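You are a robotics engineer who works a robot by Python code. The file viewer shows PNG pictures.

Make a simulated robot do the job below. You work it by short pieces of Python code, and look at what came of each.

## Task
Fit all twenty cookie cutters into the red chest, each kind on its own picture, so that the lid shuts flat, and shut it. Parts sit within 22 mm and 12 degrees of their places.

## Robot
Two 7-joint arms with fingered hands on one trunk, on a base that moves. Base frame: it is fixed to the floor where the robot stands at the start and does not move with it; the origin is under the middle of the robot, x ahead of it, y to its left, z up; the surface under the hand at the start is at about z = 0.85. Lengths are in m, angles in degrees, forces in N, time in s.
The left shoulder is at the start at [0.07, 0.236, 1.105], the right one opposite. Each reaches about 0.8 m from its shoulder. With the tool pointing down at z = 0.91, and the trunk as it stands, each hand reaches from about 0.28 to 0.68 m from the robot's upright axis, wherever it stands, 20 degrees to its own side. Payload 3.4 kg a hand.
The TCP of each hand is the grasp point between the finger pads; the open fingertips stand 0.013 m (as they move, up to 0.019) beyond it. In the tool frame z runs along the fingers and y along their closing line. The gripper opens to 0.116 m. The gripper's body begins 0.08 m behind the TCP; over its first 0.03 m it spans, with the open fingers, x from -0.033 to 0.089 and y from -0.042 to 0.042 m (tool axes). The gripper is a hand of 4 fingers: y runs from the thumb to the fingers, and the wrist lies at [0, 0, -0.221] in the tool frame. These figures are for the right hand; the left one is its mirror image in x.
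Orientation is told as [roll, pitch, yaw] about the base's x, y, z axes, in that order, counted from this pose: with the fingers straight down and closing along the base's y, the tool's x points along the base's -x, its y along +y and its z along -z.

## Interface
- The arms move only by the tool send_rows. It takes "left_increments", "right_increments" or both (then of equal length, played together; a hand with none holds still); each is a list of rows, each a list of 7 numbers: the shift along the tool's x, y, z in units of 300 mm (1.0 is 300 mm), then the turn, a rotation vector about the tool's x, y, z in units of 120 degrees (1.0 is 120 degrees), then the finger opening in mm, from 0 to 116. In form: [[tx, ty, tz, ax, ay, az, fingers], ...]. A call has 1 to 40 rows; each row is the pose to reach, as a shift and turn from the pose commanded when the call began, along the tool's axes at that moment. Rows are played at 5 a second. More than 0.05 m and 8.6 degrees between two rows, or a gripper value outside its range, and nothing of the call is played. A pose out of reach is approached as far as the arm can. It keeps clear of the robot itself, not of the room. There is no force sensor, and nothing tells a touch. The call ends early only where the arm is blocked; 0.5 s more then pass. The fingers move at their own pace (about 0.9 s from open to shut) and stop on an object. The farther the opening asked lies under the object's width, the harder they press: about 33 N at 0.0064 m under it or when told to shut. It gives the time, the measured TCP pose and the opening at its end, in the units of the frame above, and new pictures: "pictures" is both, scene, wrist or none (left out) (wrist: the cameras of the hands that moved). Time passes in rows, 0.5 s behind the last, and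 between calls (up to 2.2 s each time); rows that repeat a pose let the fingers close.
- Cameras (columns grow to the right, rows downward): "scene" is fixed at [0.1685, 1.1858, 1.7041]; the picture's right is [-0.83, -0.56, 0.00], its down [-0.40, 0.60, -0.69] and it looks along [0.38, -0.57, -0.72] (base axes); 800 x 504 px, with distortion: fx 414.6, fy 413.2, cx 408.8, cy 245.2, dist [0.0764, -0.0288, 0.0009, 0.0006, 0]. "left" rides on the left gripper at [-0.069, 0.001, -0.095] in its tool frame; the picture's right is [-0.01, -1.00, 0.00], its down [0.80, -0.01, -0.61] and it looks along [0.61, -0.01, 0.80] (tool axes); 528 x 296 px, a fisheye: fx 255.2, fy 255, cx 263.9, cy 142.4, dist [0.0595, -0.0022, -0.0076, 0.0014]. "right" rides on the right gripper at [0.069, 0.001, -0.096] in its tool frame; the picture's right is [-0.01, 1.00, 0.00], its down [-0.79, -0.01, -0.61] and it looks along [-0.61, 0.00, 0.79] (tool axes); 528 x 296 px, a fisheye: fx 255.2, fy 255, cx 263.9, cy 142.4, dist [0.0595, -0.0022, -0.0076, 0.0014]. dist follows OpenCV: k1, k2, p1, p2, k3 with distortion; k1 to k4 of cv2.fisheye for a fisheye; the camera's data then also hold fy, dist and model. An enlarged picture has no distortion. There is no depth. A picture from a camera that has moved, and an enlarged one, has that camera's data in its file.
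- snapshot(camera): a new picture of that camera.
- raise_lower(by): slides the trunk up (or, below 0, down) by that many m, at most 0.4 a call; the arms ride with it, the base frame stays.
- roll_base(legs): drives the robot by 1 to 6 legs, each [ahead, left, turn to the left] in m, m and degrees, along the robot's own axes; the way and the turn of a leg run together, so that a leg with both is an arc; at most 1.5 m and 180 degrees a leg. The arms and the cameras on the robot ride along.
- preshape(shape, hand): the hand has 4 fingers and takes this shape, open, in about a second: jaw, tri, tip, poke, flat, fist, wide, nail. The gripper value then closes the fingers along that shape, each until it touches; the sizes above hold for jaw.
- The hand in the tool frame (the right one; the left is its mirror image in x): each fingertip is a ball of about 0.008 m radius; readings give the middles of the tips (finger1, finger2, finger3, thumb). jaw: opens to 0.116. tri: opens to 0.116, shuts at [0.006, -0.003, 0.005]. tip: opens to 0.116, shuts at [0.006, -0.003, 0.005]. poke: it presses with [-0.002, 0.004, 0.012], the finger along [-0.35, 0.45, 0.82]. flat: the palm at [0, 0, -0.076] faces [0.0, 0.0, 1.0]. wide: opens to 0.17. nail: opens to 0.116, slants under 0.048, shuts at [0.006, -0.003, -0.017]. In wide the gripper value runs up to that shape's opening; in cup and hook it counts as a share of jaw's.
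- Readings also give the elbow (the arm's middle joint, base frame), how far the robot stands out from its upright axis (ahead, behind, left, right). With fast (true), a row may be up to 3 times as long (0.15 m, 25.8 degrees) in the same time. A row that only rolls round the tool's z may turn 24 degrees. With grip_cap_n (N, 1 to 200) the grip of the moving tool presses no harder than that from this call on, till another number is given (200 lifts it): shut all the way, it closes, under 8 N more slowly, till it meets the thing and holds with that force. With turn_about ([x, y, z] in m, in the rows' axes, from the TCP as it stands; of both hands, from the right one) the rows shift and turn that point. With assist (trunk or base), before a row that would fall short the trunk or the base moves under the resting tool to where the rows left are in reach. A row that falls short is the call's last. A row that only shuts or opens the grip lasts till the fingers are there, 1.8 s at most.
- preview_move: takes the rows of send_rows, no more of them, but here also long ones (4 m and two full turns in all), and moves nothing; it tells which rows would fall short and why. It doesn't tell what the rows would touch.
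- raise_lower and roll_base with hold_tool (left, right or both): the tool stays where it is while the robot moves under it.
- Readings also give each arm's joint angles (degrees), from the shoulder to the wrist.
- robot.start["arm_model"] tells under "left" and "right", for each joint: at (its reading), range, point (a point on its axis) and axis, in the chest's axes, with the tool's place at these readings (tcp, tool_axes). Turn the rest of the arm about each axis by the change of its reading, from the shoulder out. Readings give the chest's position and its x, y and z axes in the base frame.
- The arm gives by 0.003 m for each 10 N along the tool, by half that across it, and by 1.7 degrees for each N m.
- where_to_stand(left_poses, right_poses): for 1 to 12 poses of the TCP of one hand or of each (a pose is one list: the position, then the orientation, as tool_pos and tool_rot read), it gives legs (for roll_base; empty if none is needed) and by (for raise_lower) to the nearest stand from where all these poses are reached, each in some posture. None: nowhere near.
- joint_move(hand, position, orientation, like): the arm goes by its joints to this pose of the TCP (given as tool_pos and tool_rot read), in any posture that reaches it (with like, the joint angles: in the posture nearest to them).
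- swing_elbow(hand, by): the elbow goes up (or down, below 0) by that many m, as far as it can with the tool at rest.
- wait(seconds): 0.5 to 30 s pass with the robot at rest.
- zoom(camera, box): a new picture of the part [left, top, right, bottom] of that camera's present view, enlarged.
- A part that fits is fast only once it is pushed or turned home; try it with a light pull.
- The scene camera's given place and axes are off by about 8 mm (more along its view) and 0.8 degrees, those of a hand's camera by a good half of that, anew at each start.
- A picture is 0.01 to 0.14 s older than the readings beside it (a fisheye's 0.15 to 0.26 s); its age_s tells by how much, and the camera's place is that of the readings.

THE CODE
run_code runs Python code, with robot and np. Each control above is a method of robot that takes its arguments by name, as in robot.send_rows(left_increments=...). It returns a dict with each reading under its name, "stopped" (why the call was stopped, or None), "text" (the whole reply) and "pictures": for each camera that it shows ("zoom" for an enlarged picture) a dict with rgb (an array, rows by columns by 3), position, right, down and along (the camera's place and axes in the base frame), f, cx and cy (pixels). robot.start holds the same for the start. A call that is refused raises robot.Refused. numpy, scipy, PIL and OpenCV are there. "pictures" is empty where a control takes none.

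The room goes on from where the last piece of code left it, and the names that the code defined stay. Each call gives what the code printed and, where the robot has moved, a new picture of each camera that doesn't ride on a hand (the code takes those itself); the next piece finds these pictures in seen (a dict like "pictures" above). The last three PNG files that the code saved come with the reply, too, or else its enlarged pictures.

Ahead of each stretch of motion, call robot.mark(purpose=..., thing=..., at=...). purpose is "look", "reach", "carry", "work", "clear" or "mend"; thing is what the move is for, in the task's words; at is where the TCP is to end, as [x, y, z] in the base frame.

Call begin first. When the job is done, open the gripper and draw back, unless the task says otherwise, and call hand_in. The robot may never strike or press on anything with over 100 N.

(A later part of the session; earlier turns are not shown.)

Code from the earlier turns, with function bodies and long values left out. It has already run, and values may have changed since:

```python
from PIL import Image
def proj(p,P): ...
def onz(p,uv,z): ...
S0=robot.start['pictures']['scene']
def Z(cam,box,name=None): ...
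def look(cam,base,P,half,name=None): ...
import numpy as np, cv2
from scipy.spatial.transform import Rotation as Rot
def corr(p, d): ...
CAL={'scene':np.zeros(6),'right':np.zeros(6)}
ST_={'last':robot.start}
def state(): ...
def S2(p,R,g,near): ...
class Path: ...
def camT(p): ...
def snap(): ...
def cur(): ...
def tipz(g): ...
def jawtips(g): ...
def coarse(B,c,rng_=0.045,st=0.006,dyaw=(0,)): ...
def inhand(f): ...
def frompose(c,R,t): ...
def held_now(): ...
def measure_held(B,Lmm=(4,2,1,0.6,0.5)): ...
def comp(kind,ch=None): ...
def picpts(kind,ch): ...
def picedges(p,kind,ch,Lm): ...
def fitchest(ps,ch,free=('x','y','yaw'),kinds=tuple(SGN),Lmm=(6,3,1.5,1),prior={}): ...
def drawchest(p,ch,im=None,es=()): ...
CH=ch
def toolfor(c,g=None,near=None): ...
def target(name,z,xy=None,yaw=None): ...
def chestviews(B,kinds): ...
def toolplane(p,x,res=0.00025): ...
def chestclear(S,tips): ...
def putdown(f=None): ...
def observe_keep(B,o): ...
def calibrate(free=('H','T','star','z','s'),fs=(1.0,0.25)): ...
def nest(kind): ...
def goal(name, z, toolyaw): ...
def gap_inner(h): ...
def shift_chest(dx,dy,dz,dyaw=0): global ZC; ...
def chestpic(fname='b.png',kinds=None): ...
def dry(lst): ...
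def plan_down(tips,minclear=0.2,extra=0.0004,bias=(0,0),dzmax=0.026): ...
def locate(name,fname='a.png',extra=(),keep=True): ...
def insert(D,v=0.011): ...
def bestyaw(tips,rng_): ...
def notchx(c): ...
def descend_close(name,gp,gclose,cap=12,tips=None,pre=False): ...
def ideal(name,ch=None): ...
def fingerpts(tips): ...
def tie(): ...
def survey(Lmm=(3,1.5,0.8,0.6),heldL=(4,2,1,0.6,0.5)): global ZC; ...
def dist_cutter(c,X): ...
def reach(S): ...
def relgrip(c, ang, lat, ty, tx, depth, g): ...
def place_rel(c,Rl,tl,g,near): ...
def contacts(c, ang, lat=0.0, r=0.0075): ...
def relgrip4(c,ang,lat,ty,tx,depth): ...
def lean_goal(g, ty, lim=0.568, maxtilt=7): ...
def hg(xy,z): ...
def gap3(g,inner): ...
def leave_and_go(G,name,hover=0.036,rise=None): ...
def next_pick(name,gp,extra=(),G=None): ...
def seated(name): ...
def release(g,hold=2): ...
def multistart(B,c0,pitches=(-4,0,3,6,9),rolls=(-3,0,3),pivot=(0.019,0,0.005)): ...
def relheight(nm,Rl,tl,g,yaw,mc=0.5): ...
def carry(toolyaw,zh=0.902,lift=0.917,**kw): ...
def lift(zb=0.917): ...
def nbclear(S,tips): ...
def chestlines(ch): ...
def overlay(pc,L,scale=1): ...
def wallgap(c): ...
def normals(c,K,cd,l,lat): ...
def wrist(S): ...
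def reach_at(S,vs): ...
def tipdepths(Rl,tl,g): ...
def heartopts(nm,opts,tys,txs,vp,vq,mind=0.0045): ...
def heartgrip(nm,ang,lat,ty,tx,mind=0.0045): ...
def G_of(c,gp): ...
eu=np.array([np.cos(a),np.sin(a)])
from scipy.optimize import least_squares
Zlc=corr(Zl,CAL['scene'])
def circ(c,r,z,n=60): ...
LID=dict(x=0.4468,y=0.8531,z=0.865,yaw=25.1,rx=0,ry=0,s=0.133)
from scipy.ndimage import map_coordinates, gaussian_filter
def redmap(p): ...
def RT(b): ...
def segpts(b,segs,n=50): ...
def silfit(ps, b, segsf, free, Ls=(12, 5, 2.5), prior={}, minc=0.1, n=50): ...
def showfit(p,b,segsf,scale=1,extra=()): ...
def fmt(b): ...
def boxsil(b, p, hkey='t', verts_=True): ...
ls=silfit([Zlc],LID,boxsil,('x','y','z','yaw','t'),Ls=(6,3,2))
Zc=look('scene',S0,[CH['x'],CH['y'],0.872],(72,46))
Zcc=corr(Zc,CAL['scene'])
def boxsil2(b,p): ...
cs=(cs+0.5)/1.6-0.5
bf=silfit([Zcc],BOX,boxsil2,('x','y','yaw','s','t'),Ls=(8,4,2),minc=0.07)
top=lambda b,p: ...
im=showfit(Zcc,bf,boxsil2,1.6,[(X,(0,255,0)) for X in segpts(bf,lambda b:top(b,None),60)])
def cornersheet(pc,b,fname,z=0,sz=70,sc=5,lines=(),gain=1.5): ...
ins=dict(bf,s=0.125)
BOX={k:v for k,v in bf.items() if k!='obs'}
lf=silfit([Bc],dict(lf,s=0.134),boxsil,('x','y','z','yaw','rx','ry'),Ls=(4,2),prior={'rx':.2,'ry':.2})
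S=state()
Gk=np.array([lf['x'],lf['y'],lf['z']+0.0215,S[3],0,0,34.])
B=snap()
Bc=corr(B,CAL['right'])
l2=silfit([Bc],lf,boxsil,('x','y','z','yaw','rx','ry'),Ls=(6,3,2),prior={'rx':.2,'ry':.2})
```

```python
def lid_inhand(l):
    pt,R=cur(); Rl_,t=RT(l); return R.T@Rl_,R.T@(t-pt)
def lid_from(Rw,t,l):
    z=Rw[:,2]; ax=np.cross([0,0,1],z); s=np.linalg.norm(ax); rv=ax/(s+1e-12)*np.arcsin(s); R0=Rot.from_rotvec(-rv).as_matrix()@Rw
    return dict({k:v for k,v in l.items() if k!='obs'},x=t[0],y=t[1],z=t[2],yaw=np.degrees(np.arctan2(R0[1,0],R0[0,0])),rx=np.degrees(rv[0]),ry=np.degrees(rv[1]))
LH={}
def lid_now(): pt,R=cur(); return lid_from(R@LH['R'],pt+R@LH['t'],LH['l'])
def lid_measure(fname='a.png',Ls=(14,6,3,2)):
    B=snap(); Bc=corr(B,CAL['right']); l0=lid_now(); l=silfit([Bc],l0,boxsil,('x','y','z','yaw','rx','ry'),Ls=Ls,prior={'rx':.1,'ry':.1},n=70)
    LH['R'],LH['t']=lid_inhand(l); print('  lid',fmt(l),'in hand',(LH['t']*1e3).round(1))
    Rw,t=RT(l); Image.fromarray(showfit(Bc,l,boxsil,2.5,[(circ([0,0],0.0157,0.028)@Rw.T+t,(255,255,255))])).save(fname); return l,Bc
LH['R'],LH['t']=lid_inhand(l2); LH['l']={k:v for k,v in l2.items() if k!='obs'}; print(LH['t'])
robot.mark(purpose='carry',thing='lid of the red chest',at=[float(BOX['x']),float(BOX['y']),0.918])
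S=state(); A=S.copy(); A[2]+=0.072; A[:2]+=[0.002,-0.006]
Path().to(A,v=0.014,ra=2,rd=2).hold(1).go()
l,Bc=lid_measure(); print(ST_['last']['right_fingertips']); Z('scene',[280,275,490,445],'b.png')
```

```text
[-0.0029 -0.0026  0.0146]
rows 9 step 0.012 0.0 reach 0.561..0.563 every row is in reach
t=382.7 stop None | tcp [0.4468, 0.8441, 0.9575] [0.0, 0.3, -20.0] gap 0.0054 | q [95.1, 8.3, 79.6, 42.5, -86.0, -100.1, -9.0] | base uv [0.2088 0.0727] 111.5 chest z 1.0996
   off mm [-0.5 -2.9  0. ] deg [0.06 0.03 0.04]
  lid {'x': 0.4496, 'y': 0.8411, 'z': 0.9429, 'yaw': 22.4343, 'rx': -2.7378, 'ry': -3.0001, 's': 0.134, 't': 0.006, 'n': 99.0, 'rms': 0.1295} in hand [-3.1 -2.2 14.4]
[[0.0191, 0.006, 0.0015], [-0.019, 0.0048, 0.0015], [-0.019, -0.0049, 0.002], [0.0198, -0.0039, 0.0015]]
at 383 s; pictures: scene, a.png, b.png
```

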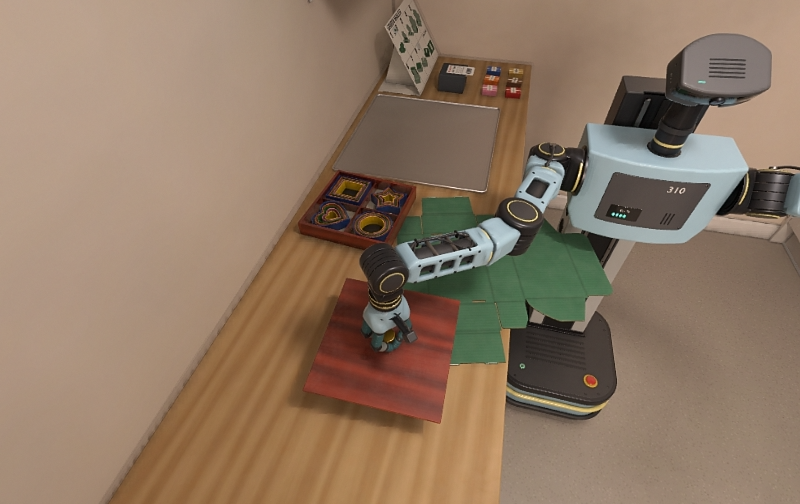

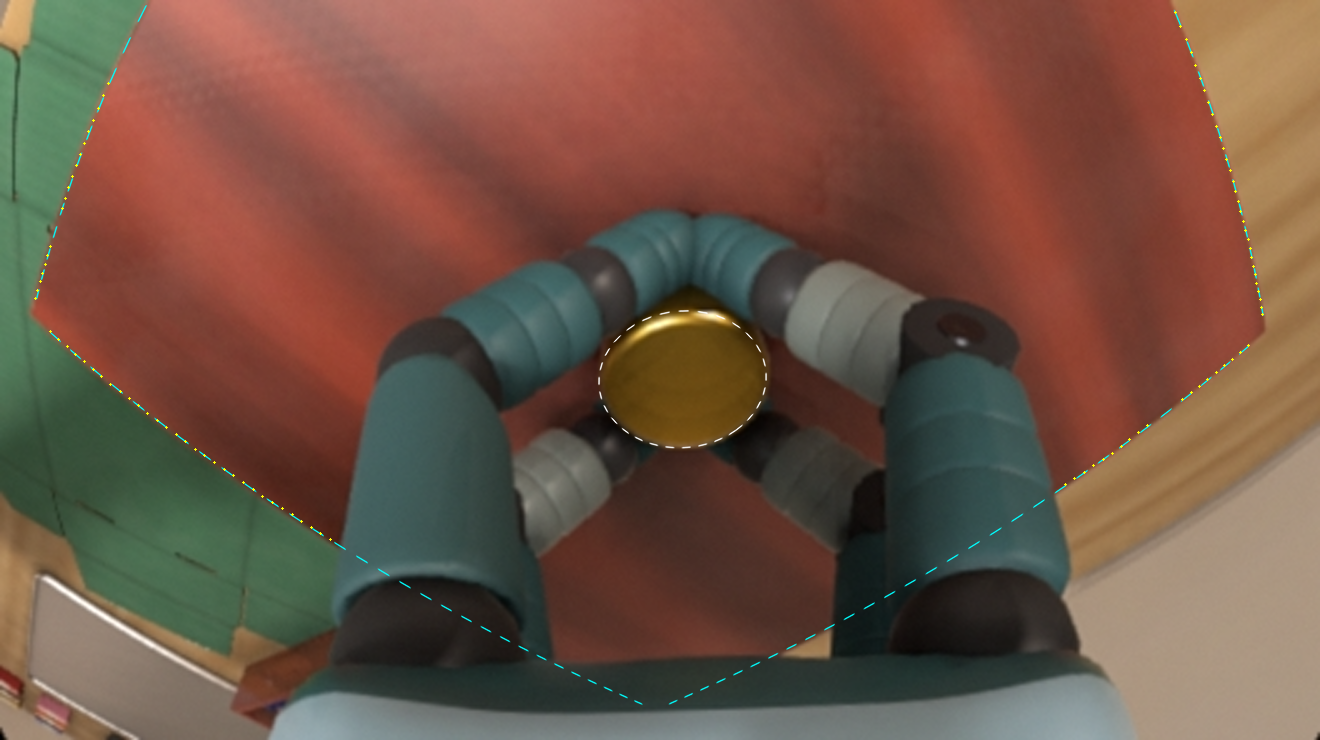

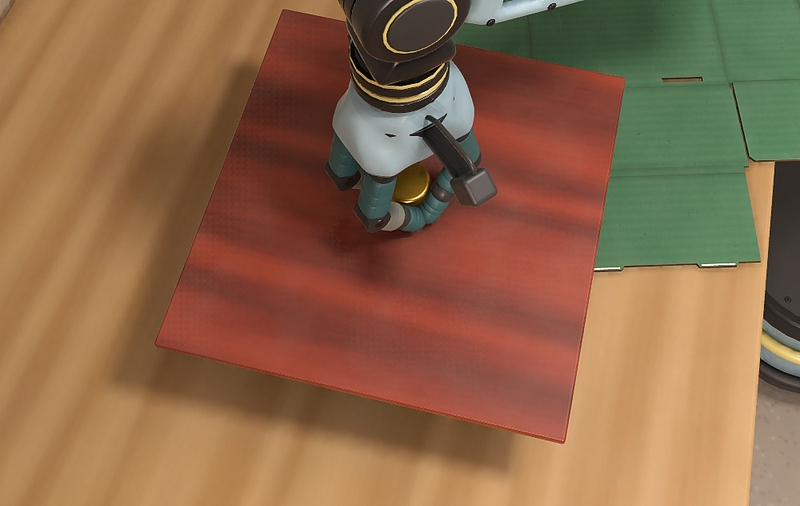

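```python
def lid_tool(l,g=0):
    Ro,t=RT(l); R=Ro@LH['R'].T; return S2(t-R@LH['t'],R,g,state()[3])
def lid_goal(z,**k): return dict(LH['l'],**dict(dict(x=BOX['x'],y=BOX['y'],z=z,yaw=BOX['yaw'],rx=0,ry=0),**k))
Hi=lid_tool(lid_goal(0.943)); Hv=lid_tool(lid_goal(0.930)); print(Hi,reach(Hi),reach(Hv))
P=Path().to(Hi,v=0.032,ra=3,rd=4).z(Hv[2],lap=2,n=3).hold(2); P.go()
l,Bc=lid_measure(); print(ST_['last']['right_fingertips'])
def lidzoom(): return corr(look('scene',S0,[BOX['x'],BOX['y'],0.89],(75,48)),CAL['scene'])
Zq=lidzoom(); Image.fromarray(overlay(Zq,[(X,(0,255,255)) for X in segpts(l,lambda b:top(b,None),60)]+[(X,(0,255,0)) for X in segpts(BOX,lambda b:boxsil2(b,Zq),60)],1.6)).save('b.png')
```

```text
[  0.8132   0.4993   0.9577 -26.5008   3.1684   2.9481   0.    ] 0.5037759055600111 0.501905944494176
rows 23 step 0.030 0.5 reach 0.462..0.560 every row is in reach
t=388.2 stop None | tcp [0.8142, 0.4989, 0.9445] [1.5, 3.8, -26.6] gap 0.0 | q [101.6, 50.7, 77.6, 71.3, -93.2, -98.8, -74.4] | base uv [0.2087 0.0726] 111.5 chest z 1.0981
   off mm [ 1.  -0.4 -0.2] deg [-0.15 -0.13 -0.22]
  lid {'x': 0.8142, 'y': 0.4987, 'z': 0.9303, 'yaw': 14.2603, 'rx': -0.9898, 'ry': 0.05, 's': 0.134, 't': 0.006, 'n': 93.0, 'rms': 0.1361} in hand [-2.7 -1.3 15.9]
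[[0.0185, 0.0074, 0.004], [-0.0195, 0.0047, 0.0043], [-0.0187, -0.0045, 0.0022], [0.0203, -0.003, 0.0029]]
at 388 s; pictures: scene, a.png, b.png
```

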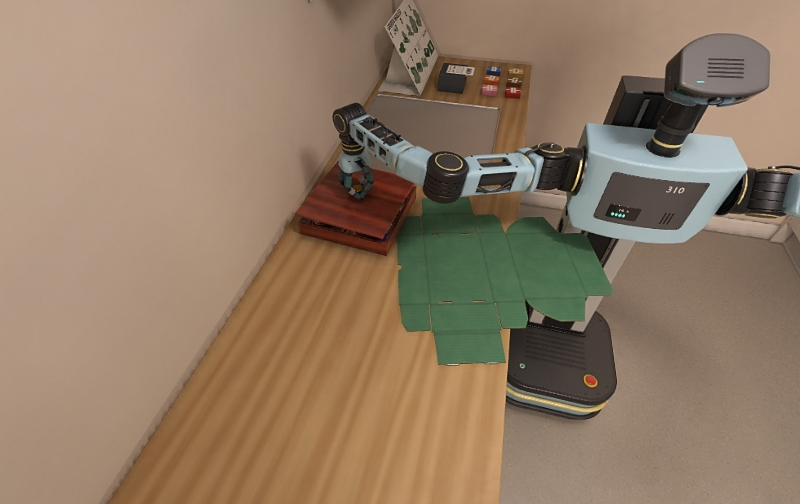

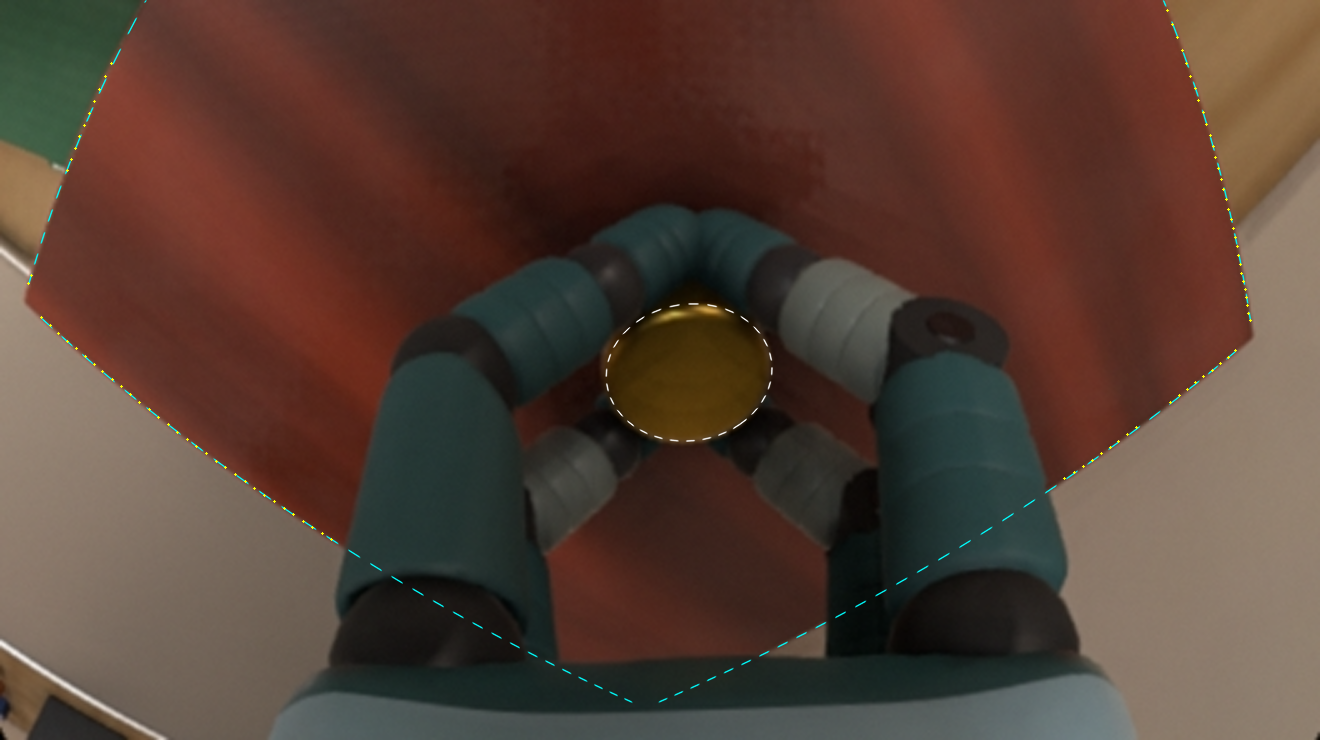

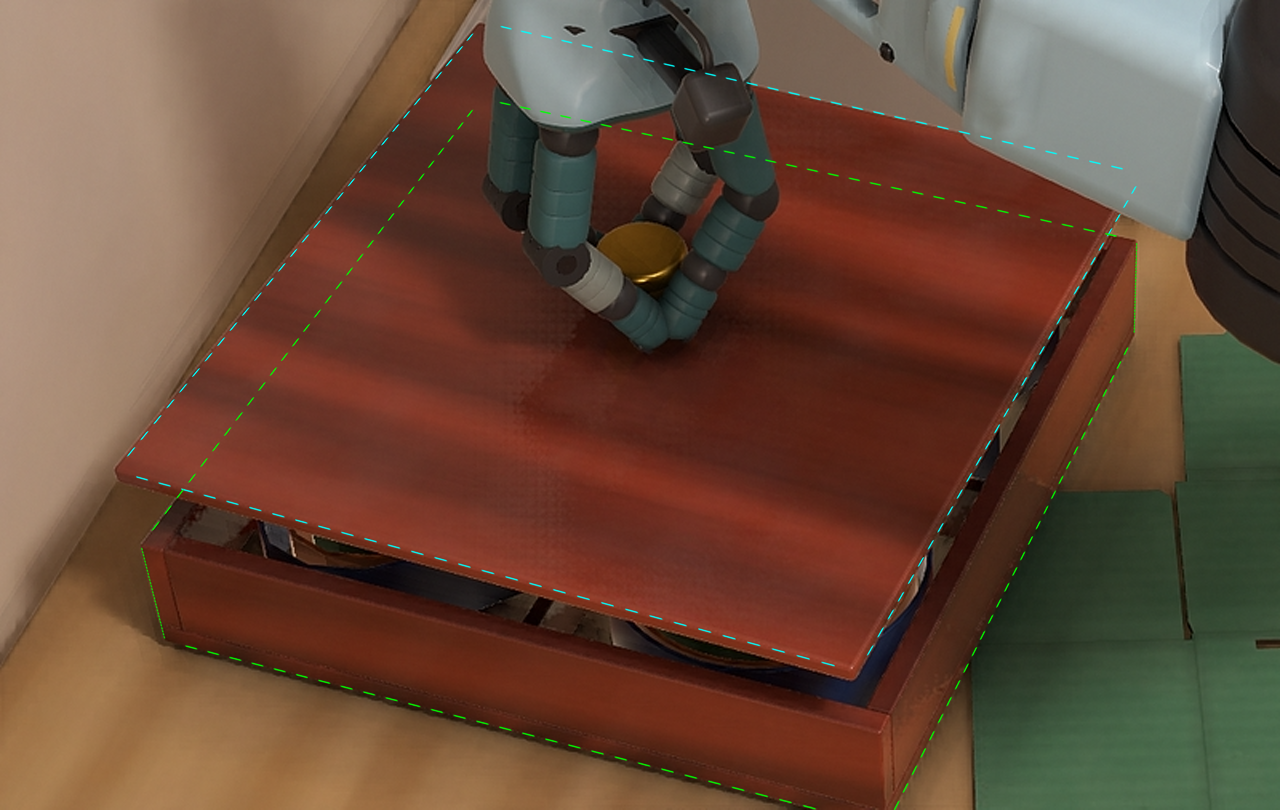

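```python
LH['l']['t']=0.006
def lid_scene(l,free=('x','y','yaw'),prior={},fname='b.png',Ls=(6,3,2),segs=boxsil):
    Zq=lidzoom(); s=silfit([Zq],dict(l,t=0.006),segs,free,Ls=Ls,minc=0.07,prior=prior,n=60)
    d=Rot.from_euler('z',-BOX['yaw'],degrees=True).apply([s['x']-BOX['x'],s['y']-BOX['y'],s['z']-BOX['z']])*1e3
    print('  scene lid vs chest: du %.1f dv %.1f top above rim %.1f dyaw %.2f tilt %.2f %.2f n%d rms%.2f'%(*d,s['yaw']-BOX['yaw'],s['rx'],s['ry'],s['n'],s['rms']),np.bincount([o[1] for o in s['obs']],minlength=4))
    if fname:
        full=lambda b:[((*p[:2],z),(*q[:2],z)) for p,q in top(b,None) for z in (0,-b['t'])]
        cornersheet(Zq,s,fname,lines=[(X,(0,255,255)) for X in segpts(s,full,160)],gain=1.6)
    return s,Zq
s1,Zq=lid_scene(l)
Image.fromarray(showfit(Zq,s1,boxsil,1.6)).save('a.png')
s2,_=lid_scene(l,free=('x','y','z','yaw','rx','ry'),prior={'rx':2,'ry':2,'z':0.5},fname=None)
```

```text
scene lid vs chest: du 1.3 dv 2.0 top above rim 33.3 dyaw -1.84 tilt -0.99 0.05 n111 rms0.39 [55 23 21 55]
  scene lid vs chest: du 5.5 dv -5.1 top above rim 26.8 dyaw -1.90 tilt -1.20 -0.26 n136 rms0.40 [56 39 20 54]
at 388 s; pictures: b.png, a.png
```

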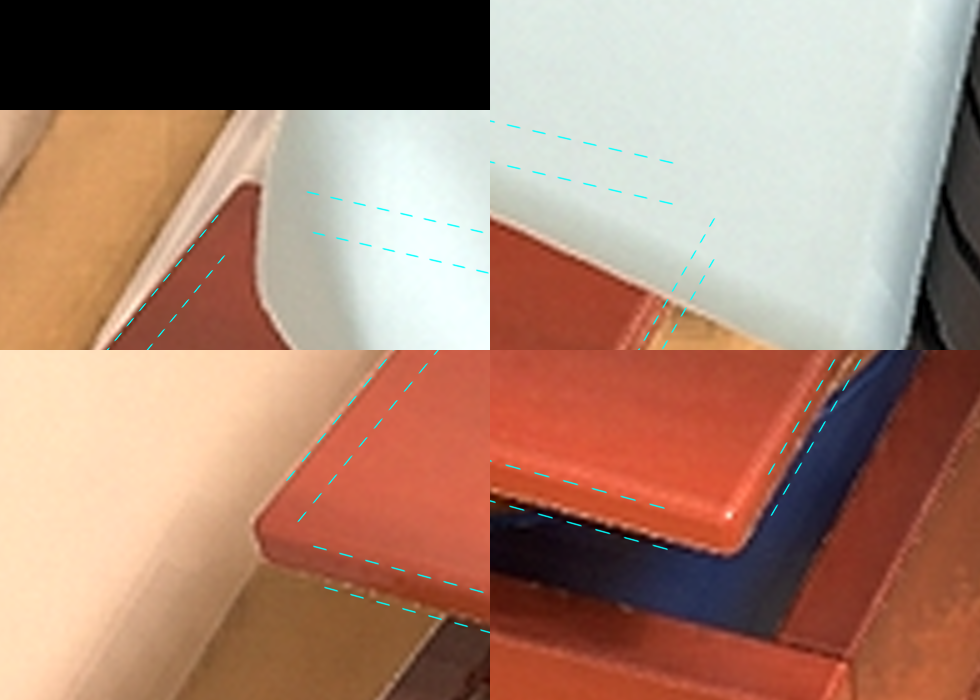

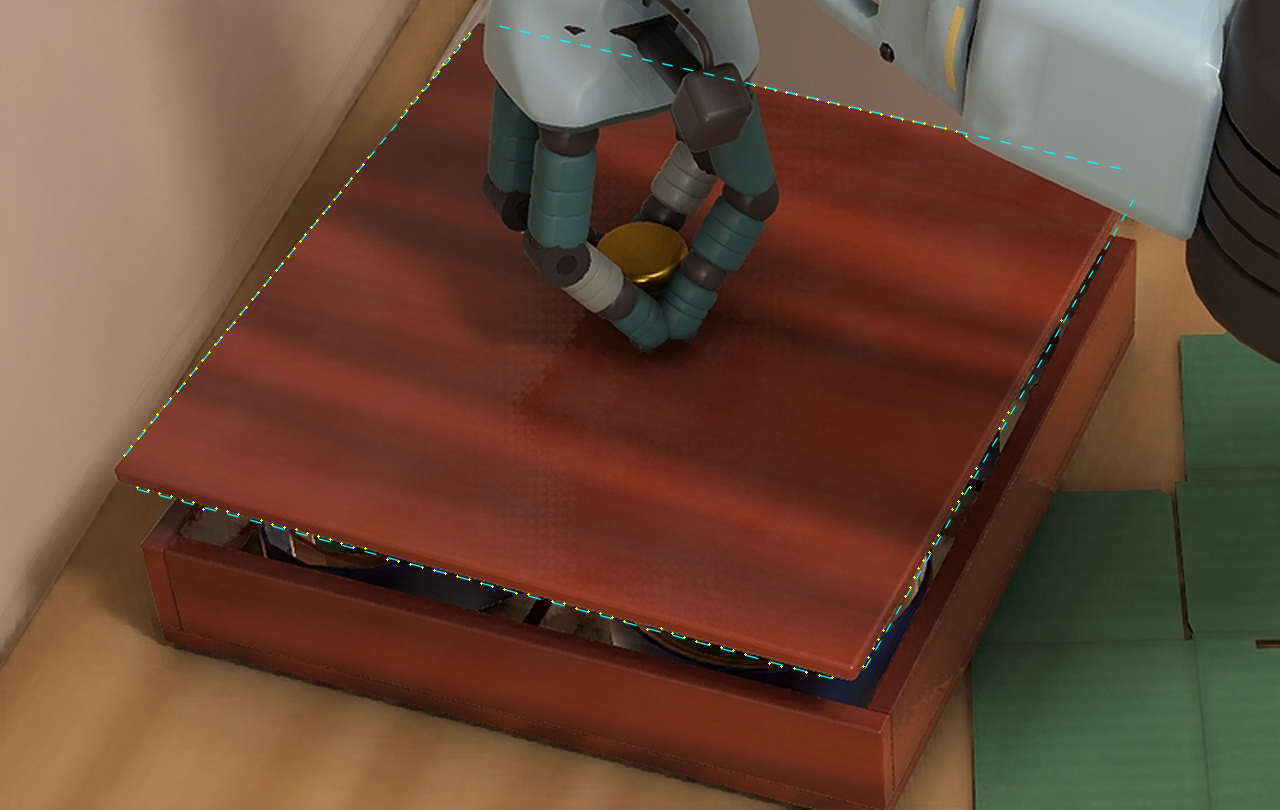

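```python
LH['l']['s']=0.1334
l,Bc=lid_measure(Ls=(4,2))
s1,Zq=lid_scene(dict(l),free=('x','y','yaw','s'),fname=None); print(fmt(s1))
# place of the lid in the robot's readings that answers to the chest's place in the scene picture
off=0.75*np.array([l['x']-s1['x'],l['y']-s1['y']]); print('off',off*1e3)
g1=lid_goal(BOX['z']+0.020,x=BOX['x']+off[0],y=BOX['y']+off[1],yaw=BOX['yaw']+(l['yaw']-s1['yaw'])+0.3); g2=dict(g1,z=BOX['z']+0.009)
A=lid_tool(g1); D=lid_tool(g2); print((D-state())[:6]*[1e3,1e3,1e3,1,1,1])
```

```text
lid {'x': 0.8139, 'y': 0.4987, 'z': 0.9309, 'yaw': 14.273, 'rx': -0.9828, 'ry': 0.0431, 's': 0.1334, 't': 0.006, 'n': 94.0, 'rms': 0.1348} in hand [-2.4 -1.4 15.3]
  scene lid vs chest: du 1.7 dv 2.3 top above rim 33.9 dyaw -1.76 tilt -0.98 0.04 n124 rms0.39 [55 42 20 54]
{'x': 0.8152, 'y': 0.4994, 'z': 0.9309, 'yaw': 14.2657, 'rx': -0.9828, 'ry': 0.0431, 's': 0.1331, 't': 0.006, 'n': 124.0, 'rms': 0.3862}
off [-1.0016 -0.4922]
[ -0.6761  -2.8076 -24.8412   2.0871   0.8828   0.102 ]
at 388 s; pictures: a.png
```

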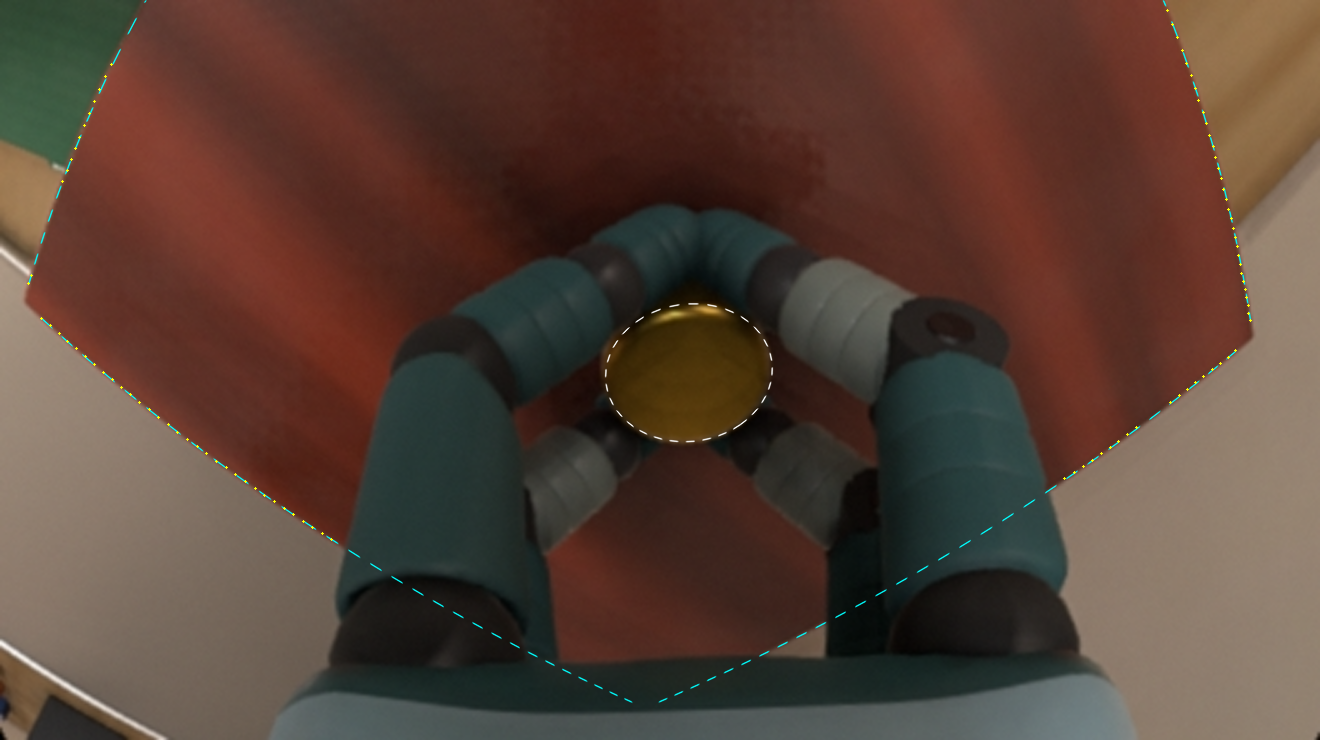

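```python
P=Path().to(A,n=3,ra=1,rd=1).to(D,v=0.005,lap=1,ra=1,rd=1.5).hold(1); P.go()
l,Bc=lid_measure(fname='c.png'); print(ST_['last']['right_fingertips'])
LH['l']['s']=0.1333
s1,Zq=lid_scene(dict(l,s=0.1332)); Image.fromarray(cv2.resize(np.clip(Zq['rgb']*1.4,0,255).astype(np.uint8),None,fx=1.6,fy=1.6,interpolation=cv2.INTER_CUBIC)).save('a.png')
```

```text
rows 7 step 0.007 1.1 reach 0.496..0.502 every row is in reach
t=389.8 stop None | tcp [0.8118, 0.4978, 0.9205] [2.5, 4.1, -24.4] gap 0.0 | q [99.8, 50.3, 82.2, 73.5, -92.4, -95.6, -77.9] | base uv [0.2088 0.0727] 111.5 chest z 1.0994
   off mm [-0.6  0.4 -1. ] deg [ 0.1   0.02 -0.13]
  lid {'x': 0.8143, 'y': 0.4964, 'z': 0.9054, 'yaw': 15.9614, 'rx': -0.2807, 'ry': 0.2157, 's': 0.1334, 't': 0.006, 'n': 94.0, 'rms': 0.2336} in hand [-2.4 -1.7 15.3]
[[0.0185, 0.0074, 0.004], [-0.0195, 0.0047, 0.0043], [-0.0187, -0.0045, 0.0022], [0.0203, -0.003, 0.0029]]
  scene lid vs chest: du 1.0 dv 0.3 top above rim 8.4 dyaw -0.10 tilt -0.28 0.22 n79 rms0.19 [ 0  2 26 54]
at 390 s; pictures: scene, c.png, b.png, a.png
```

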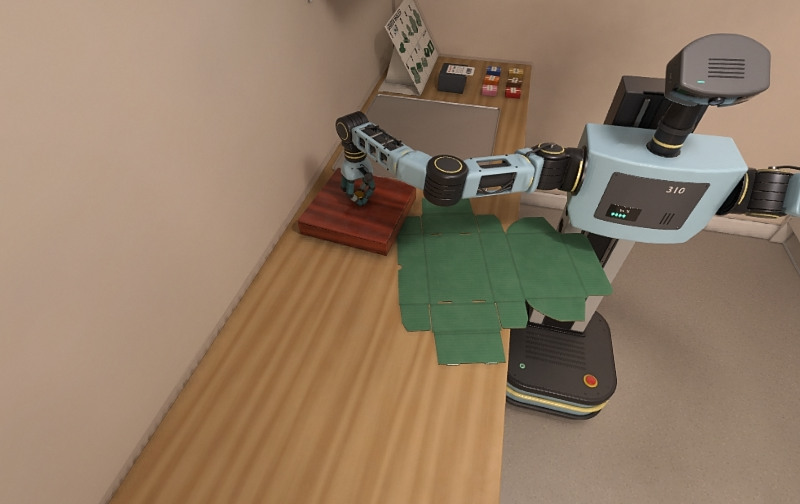

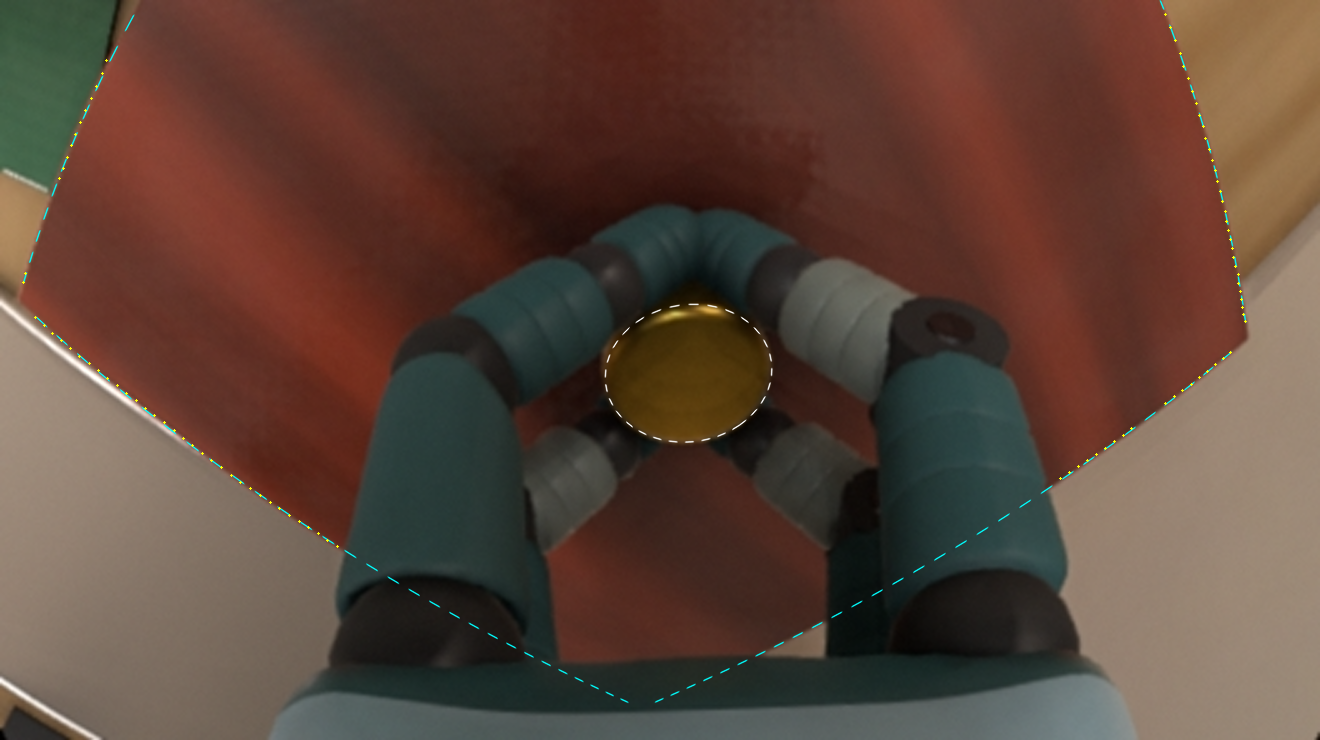

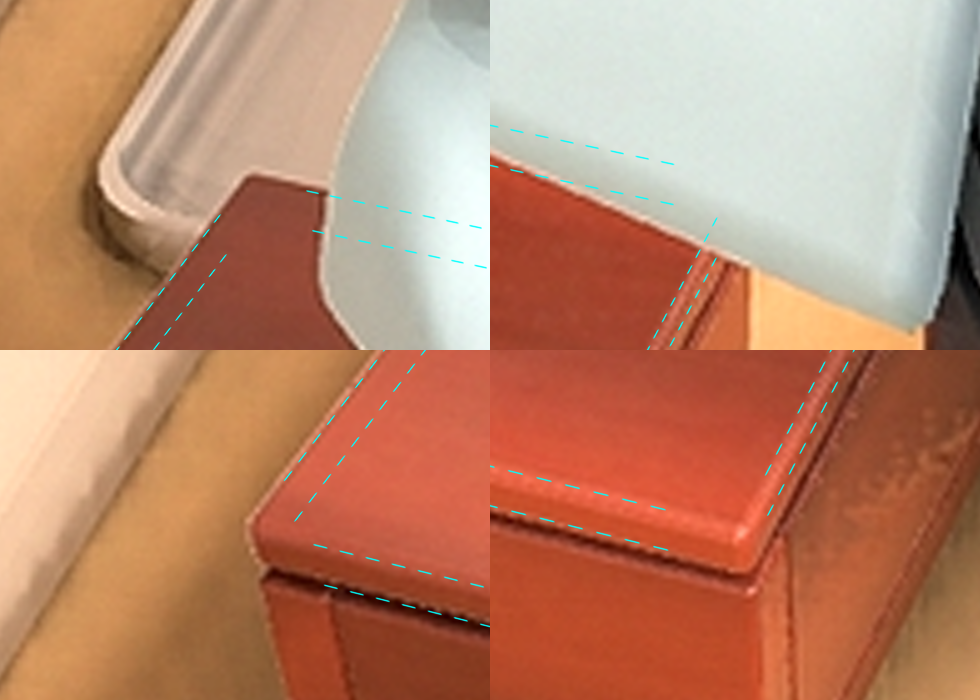

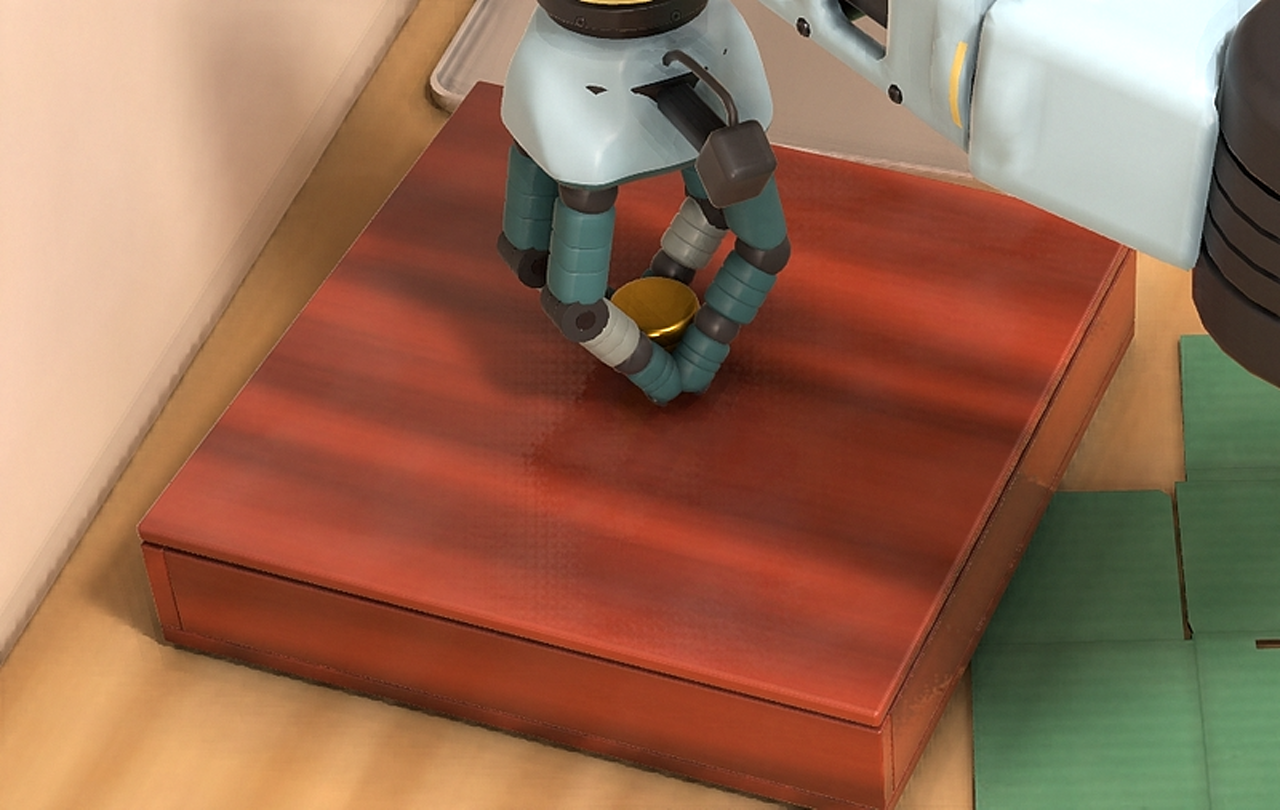

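```python
S=state(); D=S.copy(); D[:2]-=0.0007*eu; D[2]-=0.005; D[3]+=0.2
Path().to(D,n=3,ra=1,rd=1).hold(1).go()
l,Bc=lid_measure(fname='c.png'); print(ST_['last']['right_fingertips'])
s1,Zq=lid_scene(dict(l,s=0.1332),fname=None); cornersheet(Zq,s1,'b.png',gain=1.6)
Image.fromarray(cv2.resize(np.clip(Zq['rgb']*1.4,0,255).astype(np.uint8),None,fx=1.6,fy=1.6,interpolation=cv2.INTER_CUBIC)).save('a.png')
```

```text
rows 4 step 0.003 0.1 reach 0.497..0.498 every row is in reach
t=390.6 stop None | tcp [0.8124, 0.4985, 0.9202] [2.7, 3.9, -24.3] gap 0.0 | q [99.5, 50.3, 82.6, 73.5, -92.3, -95.1, -78.0] | base uv [0.2089 0.0727] 111.5 chest z 1.1001
   off mm [-0.5  0.9  4.4] deg [-0.05  0.02 -0.39]
  lid {'x': 0.8147, 'y': 0.4959, 'z': 0.9057, 'yaw': 16.1534, 'rx': 0.0082, 'ry': 0.1745, 's': 0.1333, 't': 0.006, 'n': 92.0, 'rms': 0.2075} in hand [-2.5 -1.7 14.8]
[[0.0185, 0.0074, 0.004], [-0.0195, 0.0047, 0.0043], [-0.0187, -0.0045, 0.0022], [0.0203, -0.003, 0.0029]]
  scene lid vs chest: du -0.1 dv 0.9 top above rim 8.7 dyaw -0.02 tilt 0.01 0.17 n80 rms0.17 [ 0  4 27 55]
at 391 s; pictures: scene, c.png, b.png, a.png
```

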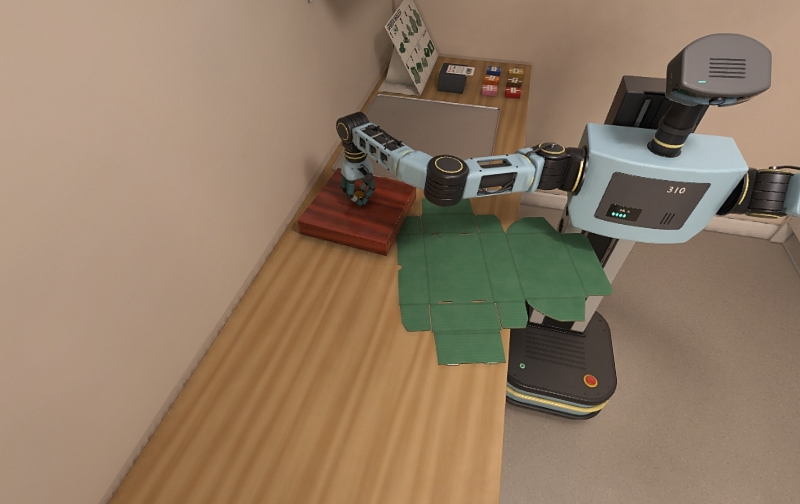

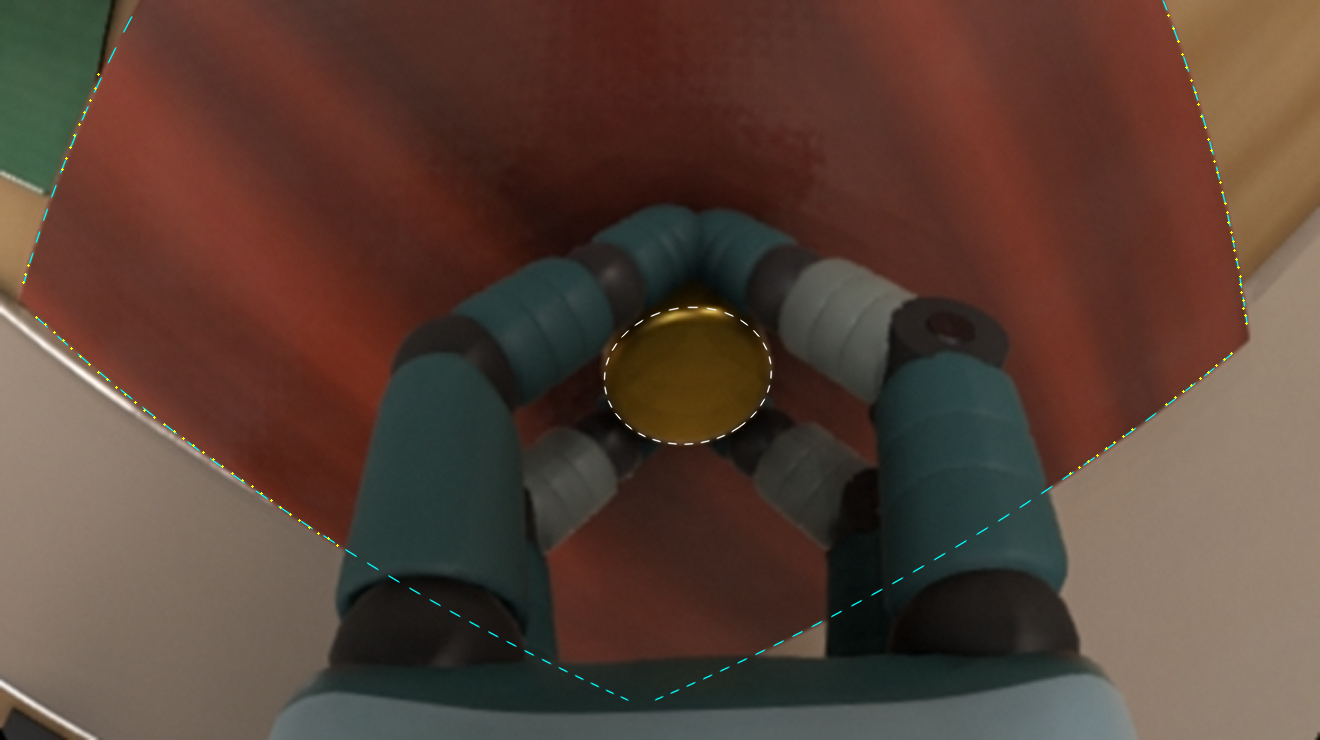

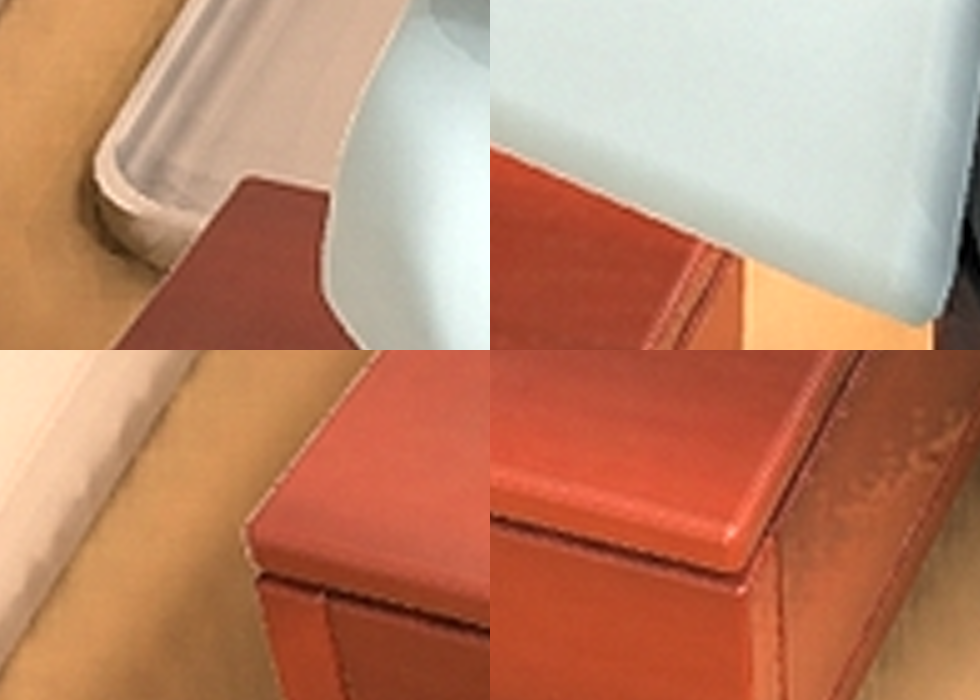

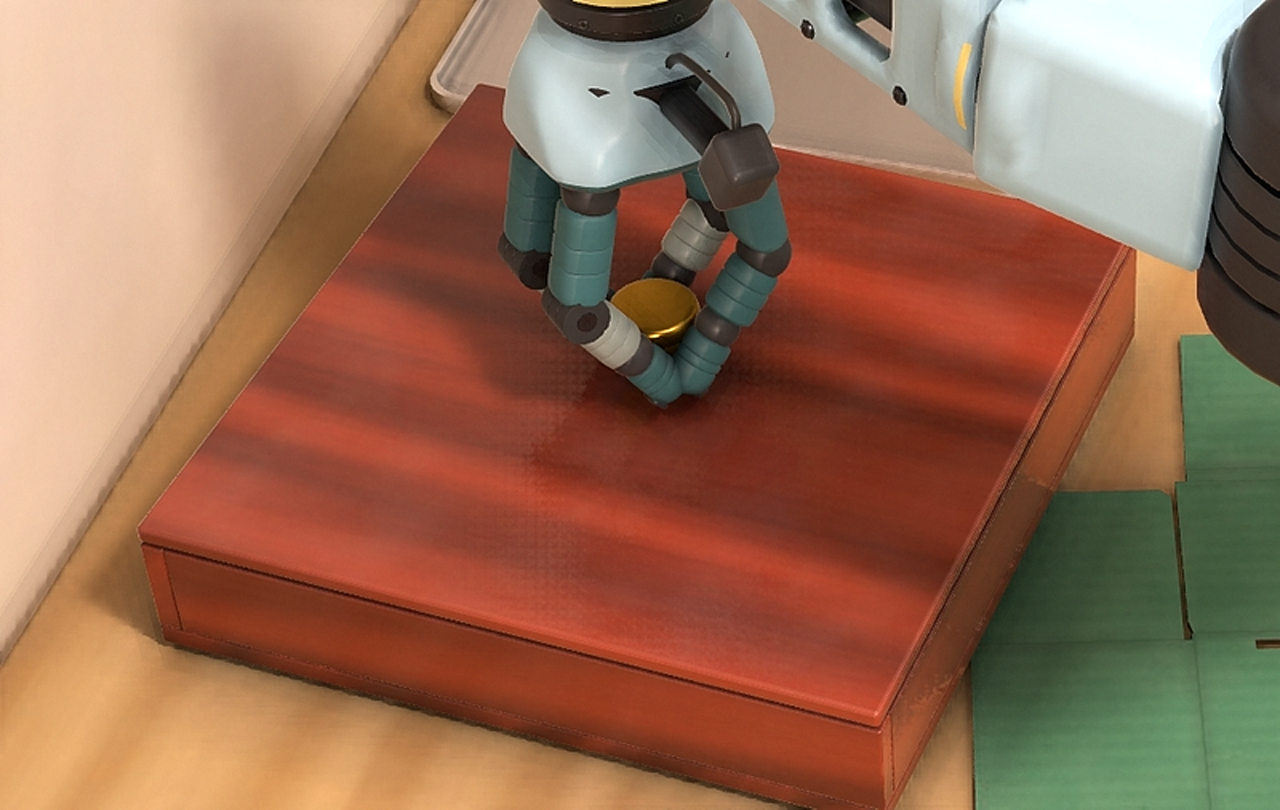

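```python
seam0=[Z('scene',b,'x.png')['rgb'] for b in ([290,207,330,232],[365,228,405,253])]
S=state(); robot.mark(purpose='work',thing='lid of the red chest',at=[float(S[0]),float(S[1]),float(S[2]-0.003)])
D=S.copy(); D[2]-=0.005
Path().to(D,n=2,ra=1,rd=1).hold(2).go()
l,Bc=lid_measure(fname='c.png'); print(ST_['last']['right_fingertips'])
seam1=[Z('scene',b,'x.png')['rgb'] for b in ([290,207,330,232],[365,228,405,253])]
Image.fromarray(np.clip(np.vstack([np.hstack(seam0),np.hstack(seam1)])*1.5,0,255).astype(np.uint8)).save('a.png')
s1,Zq=lid_scene(dict(l,s=0.1332),fname=None); cornersheet(Zq,s1,'b.png',gain=1.6)
```

```text
rows 4 step 0.003 0.0 reach 0.497..0.497 every row is in reach
t=391.5 stop None | tcp [0.8123, 0.4983, 0.9199] [2.8, 3.3, -24.2] gap 0.0 | q [99.3, 50.0, 82.8, 73.8, -92.2, -94.6, -78.0] | base uv [0.2089 0.0727] 111.5 chest z 1.1004
   off mm [-1.6  0.9  4.2] deg [ 0.1  -0.1  -0.62]
  lid {'x': 0.812, 'y': 0.4963, 'z': 0.9045, 'yaw': 16.0967, 'rx': 0.0272, 'ry': 0.2089, 's': 0.1333, 't': 0.006, 'n': 93.0, 'rms': 0.2006} in hand [-2.4 -1.7 14.5]
[[0.0185, 0.0074, 0.004], [-0.0195, 0.0047, 0.0043], [-0.0187, -0.0045, 0.0022], [0.0203, -0.003, 0.0029]]
  scene lid vs chest: du 0.8 dv -0.6 top above rim 7.5 dyaw -0.00 tilt 0.03 0.21 n80 rms0.19 [ 0  1 27 55]
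at 392 s; pictures: scene, x.png, a.png, b.png
```

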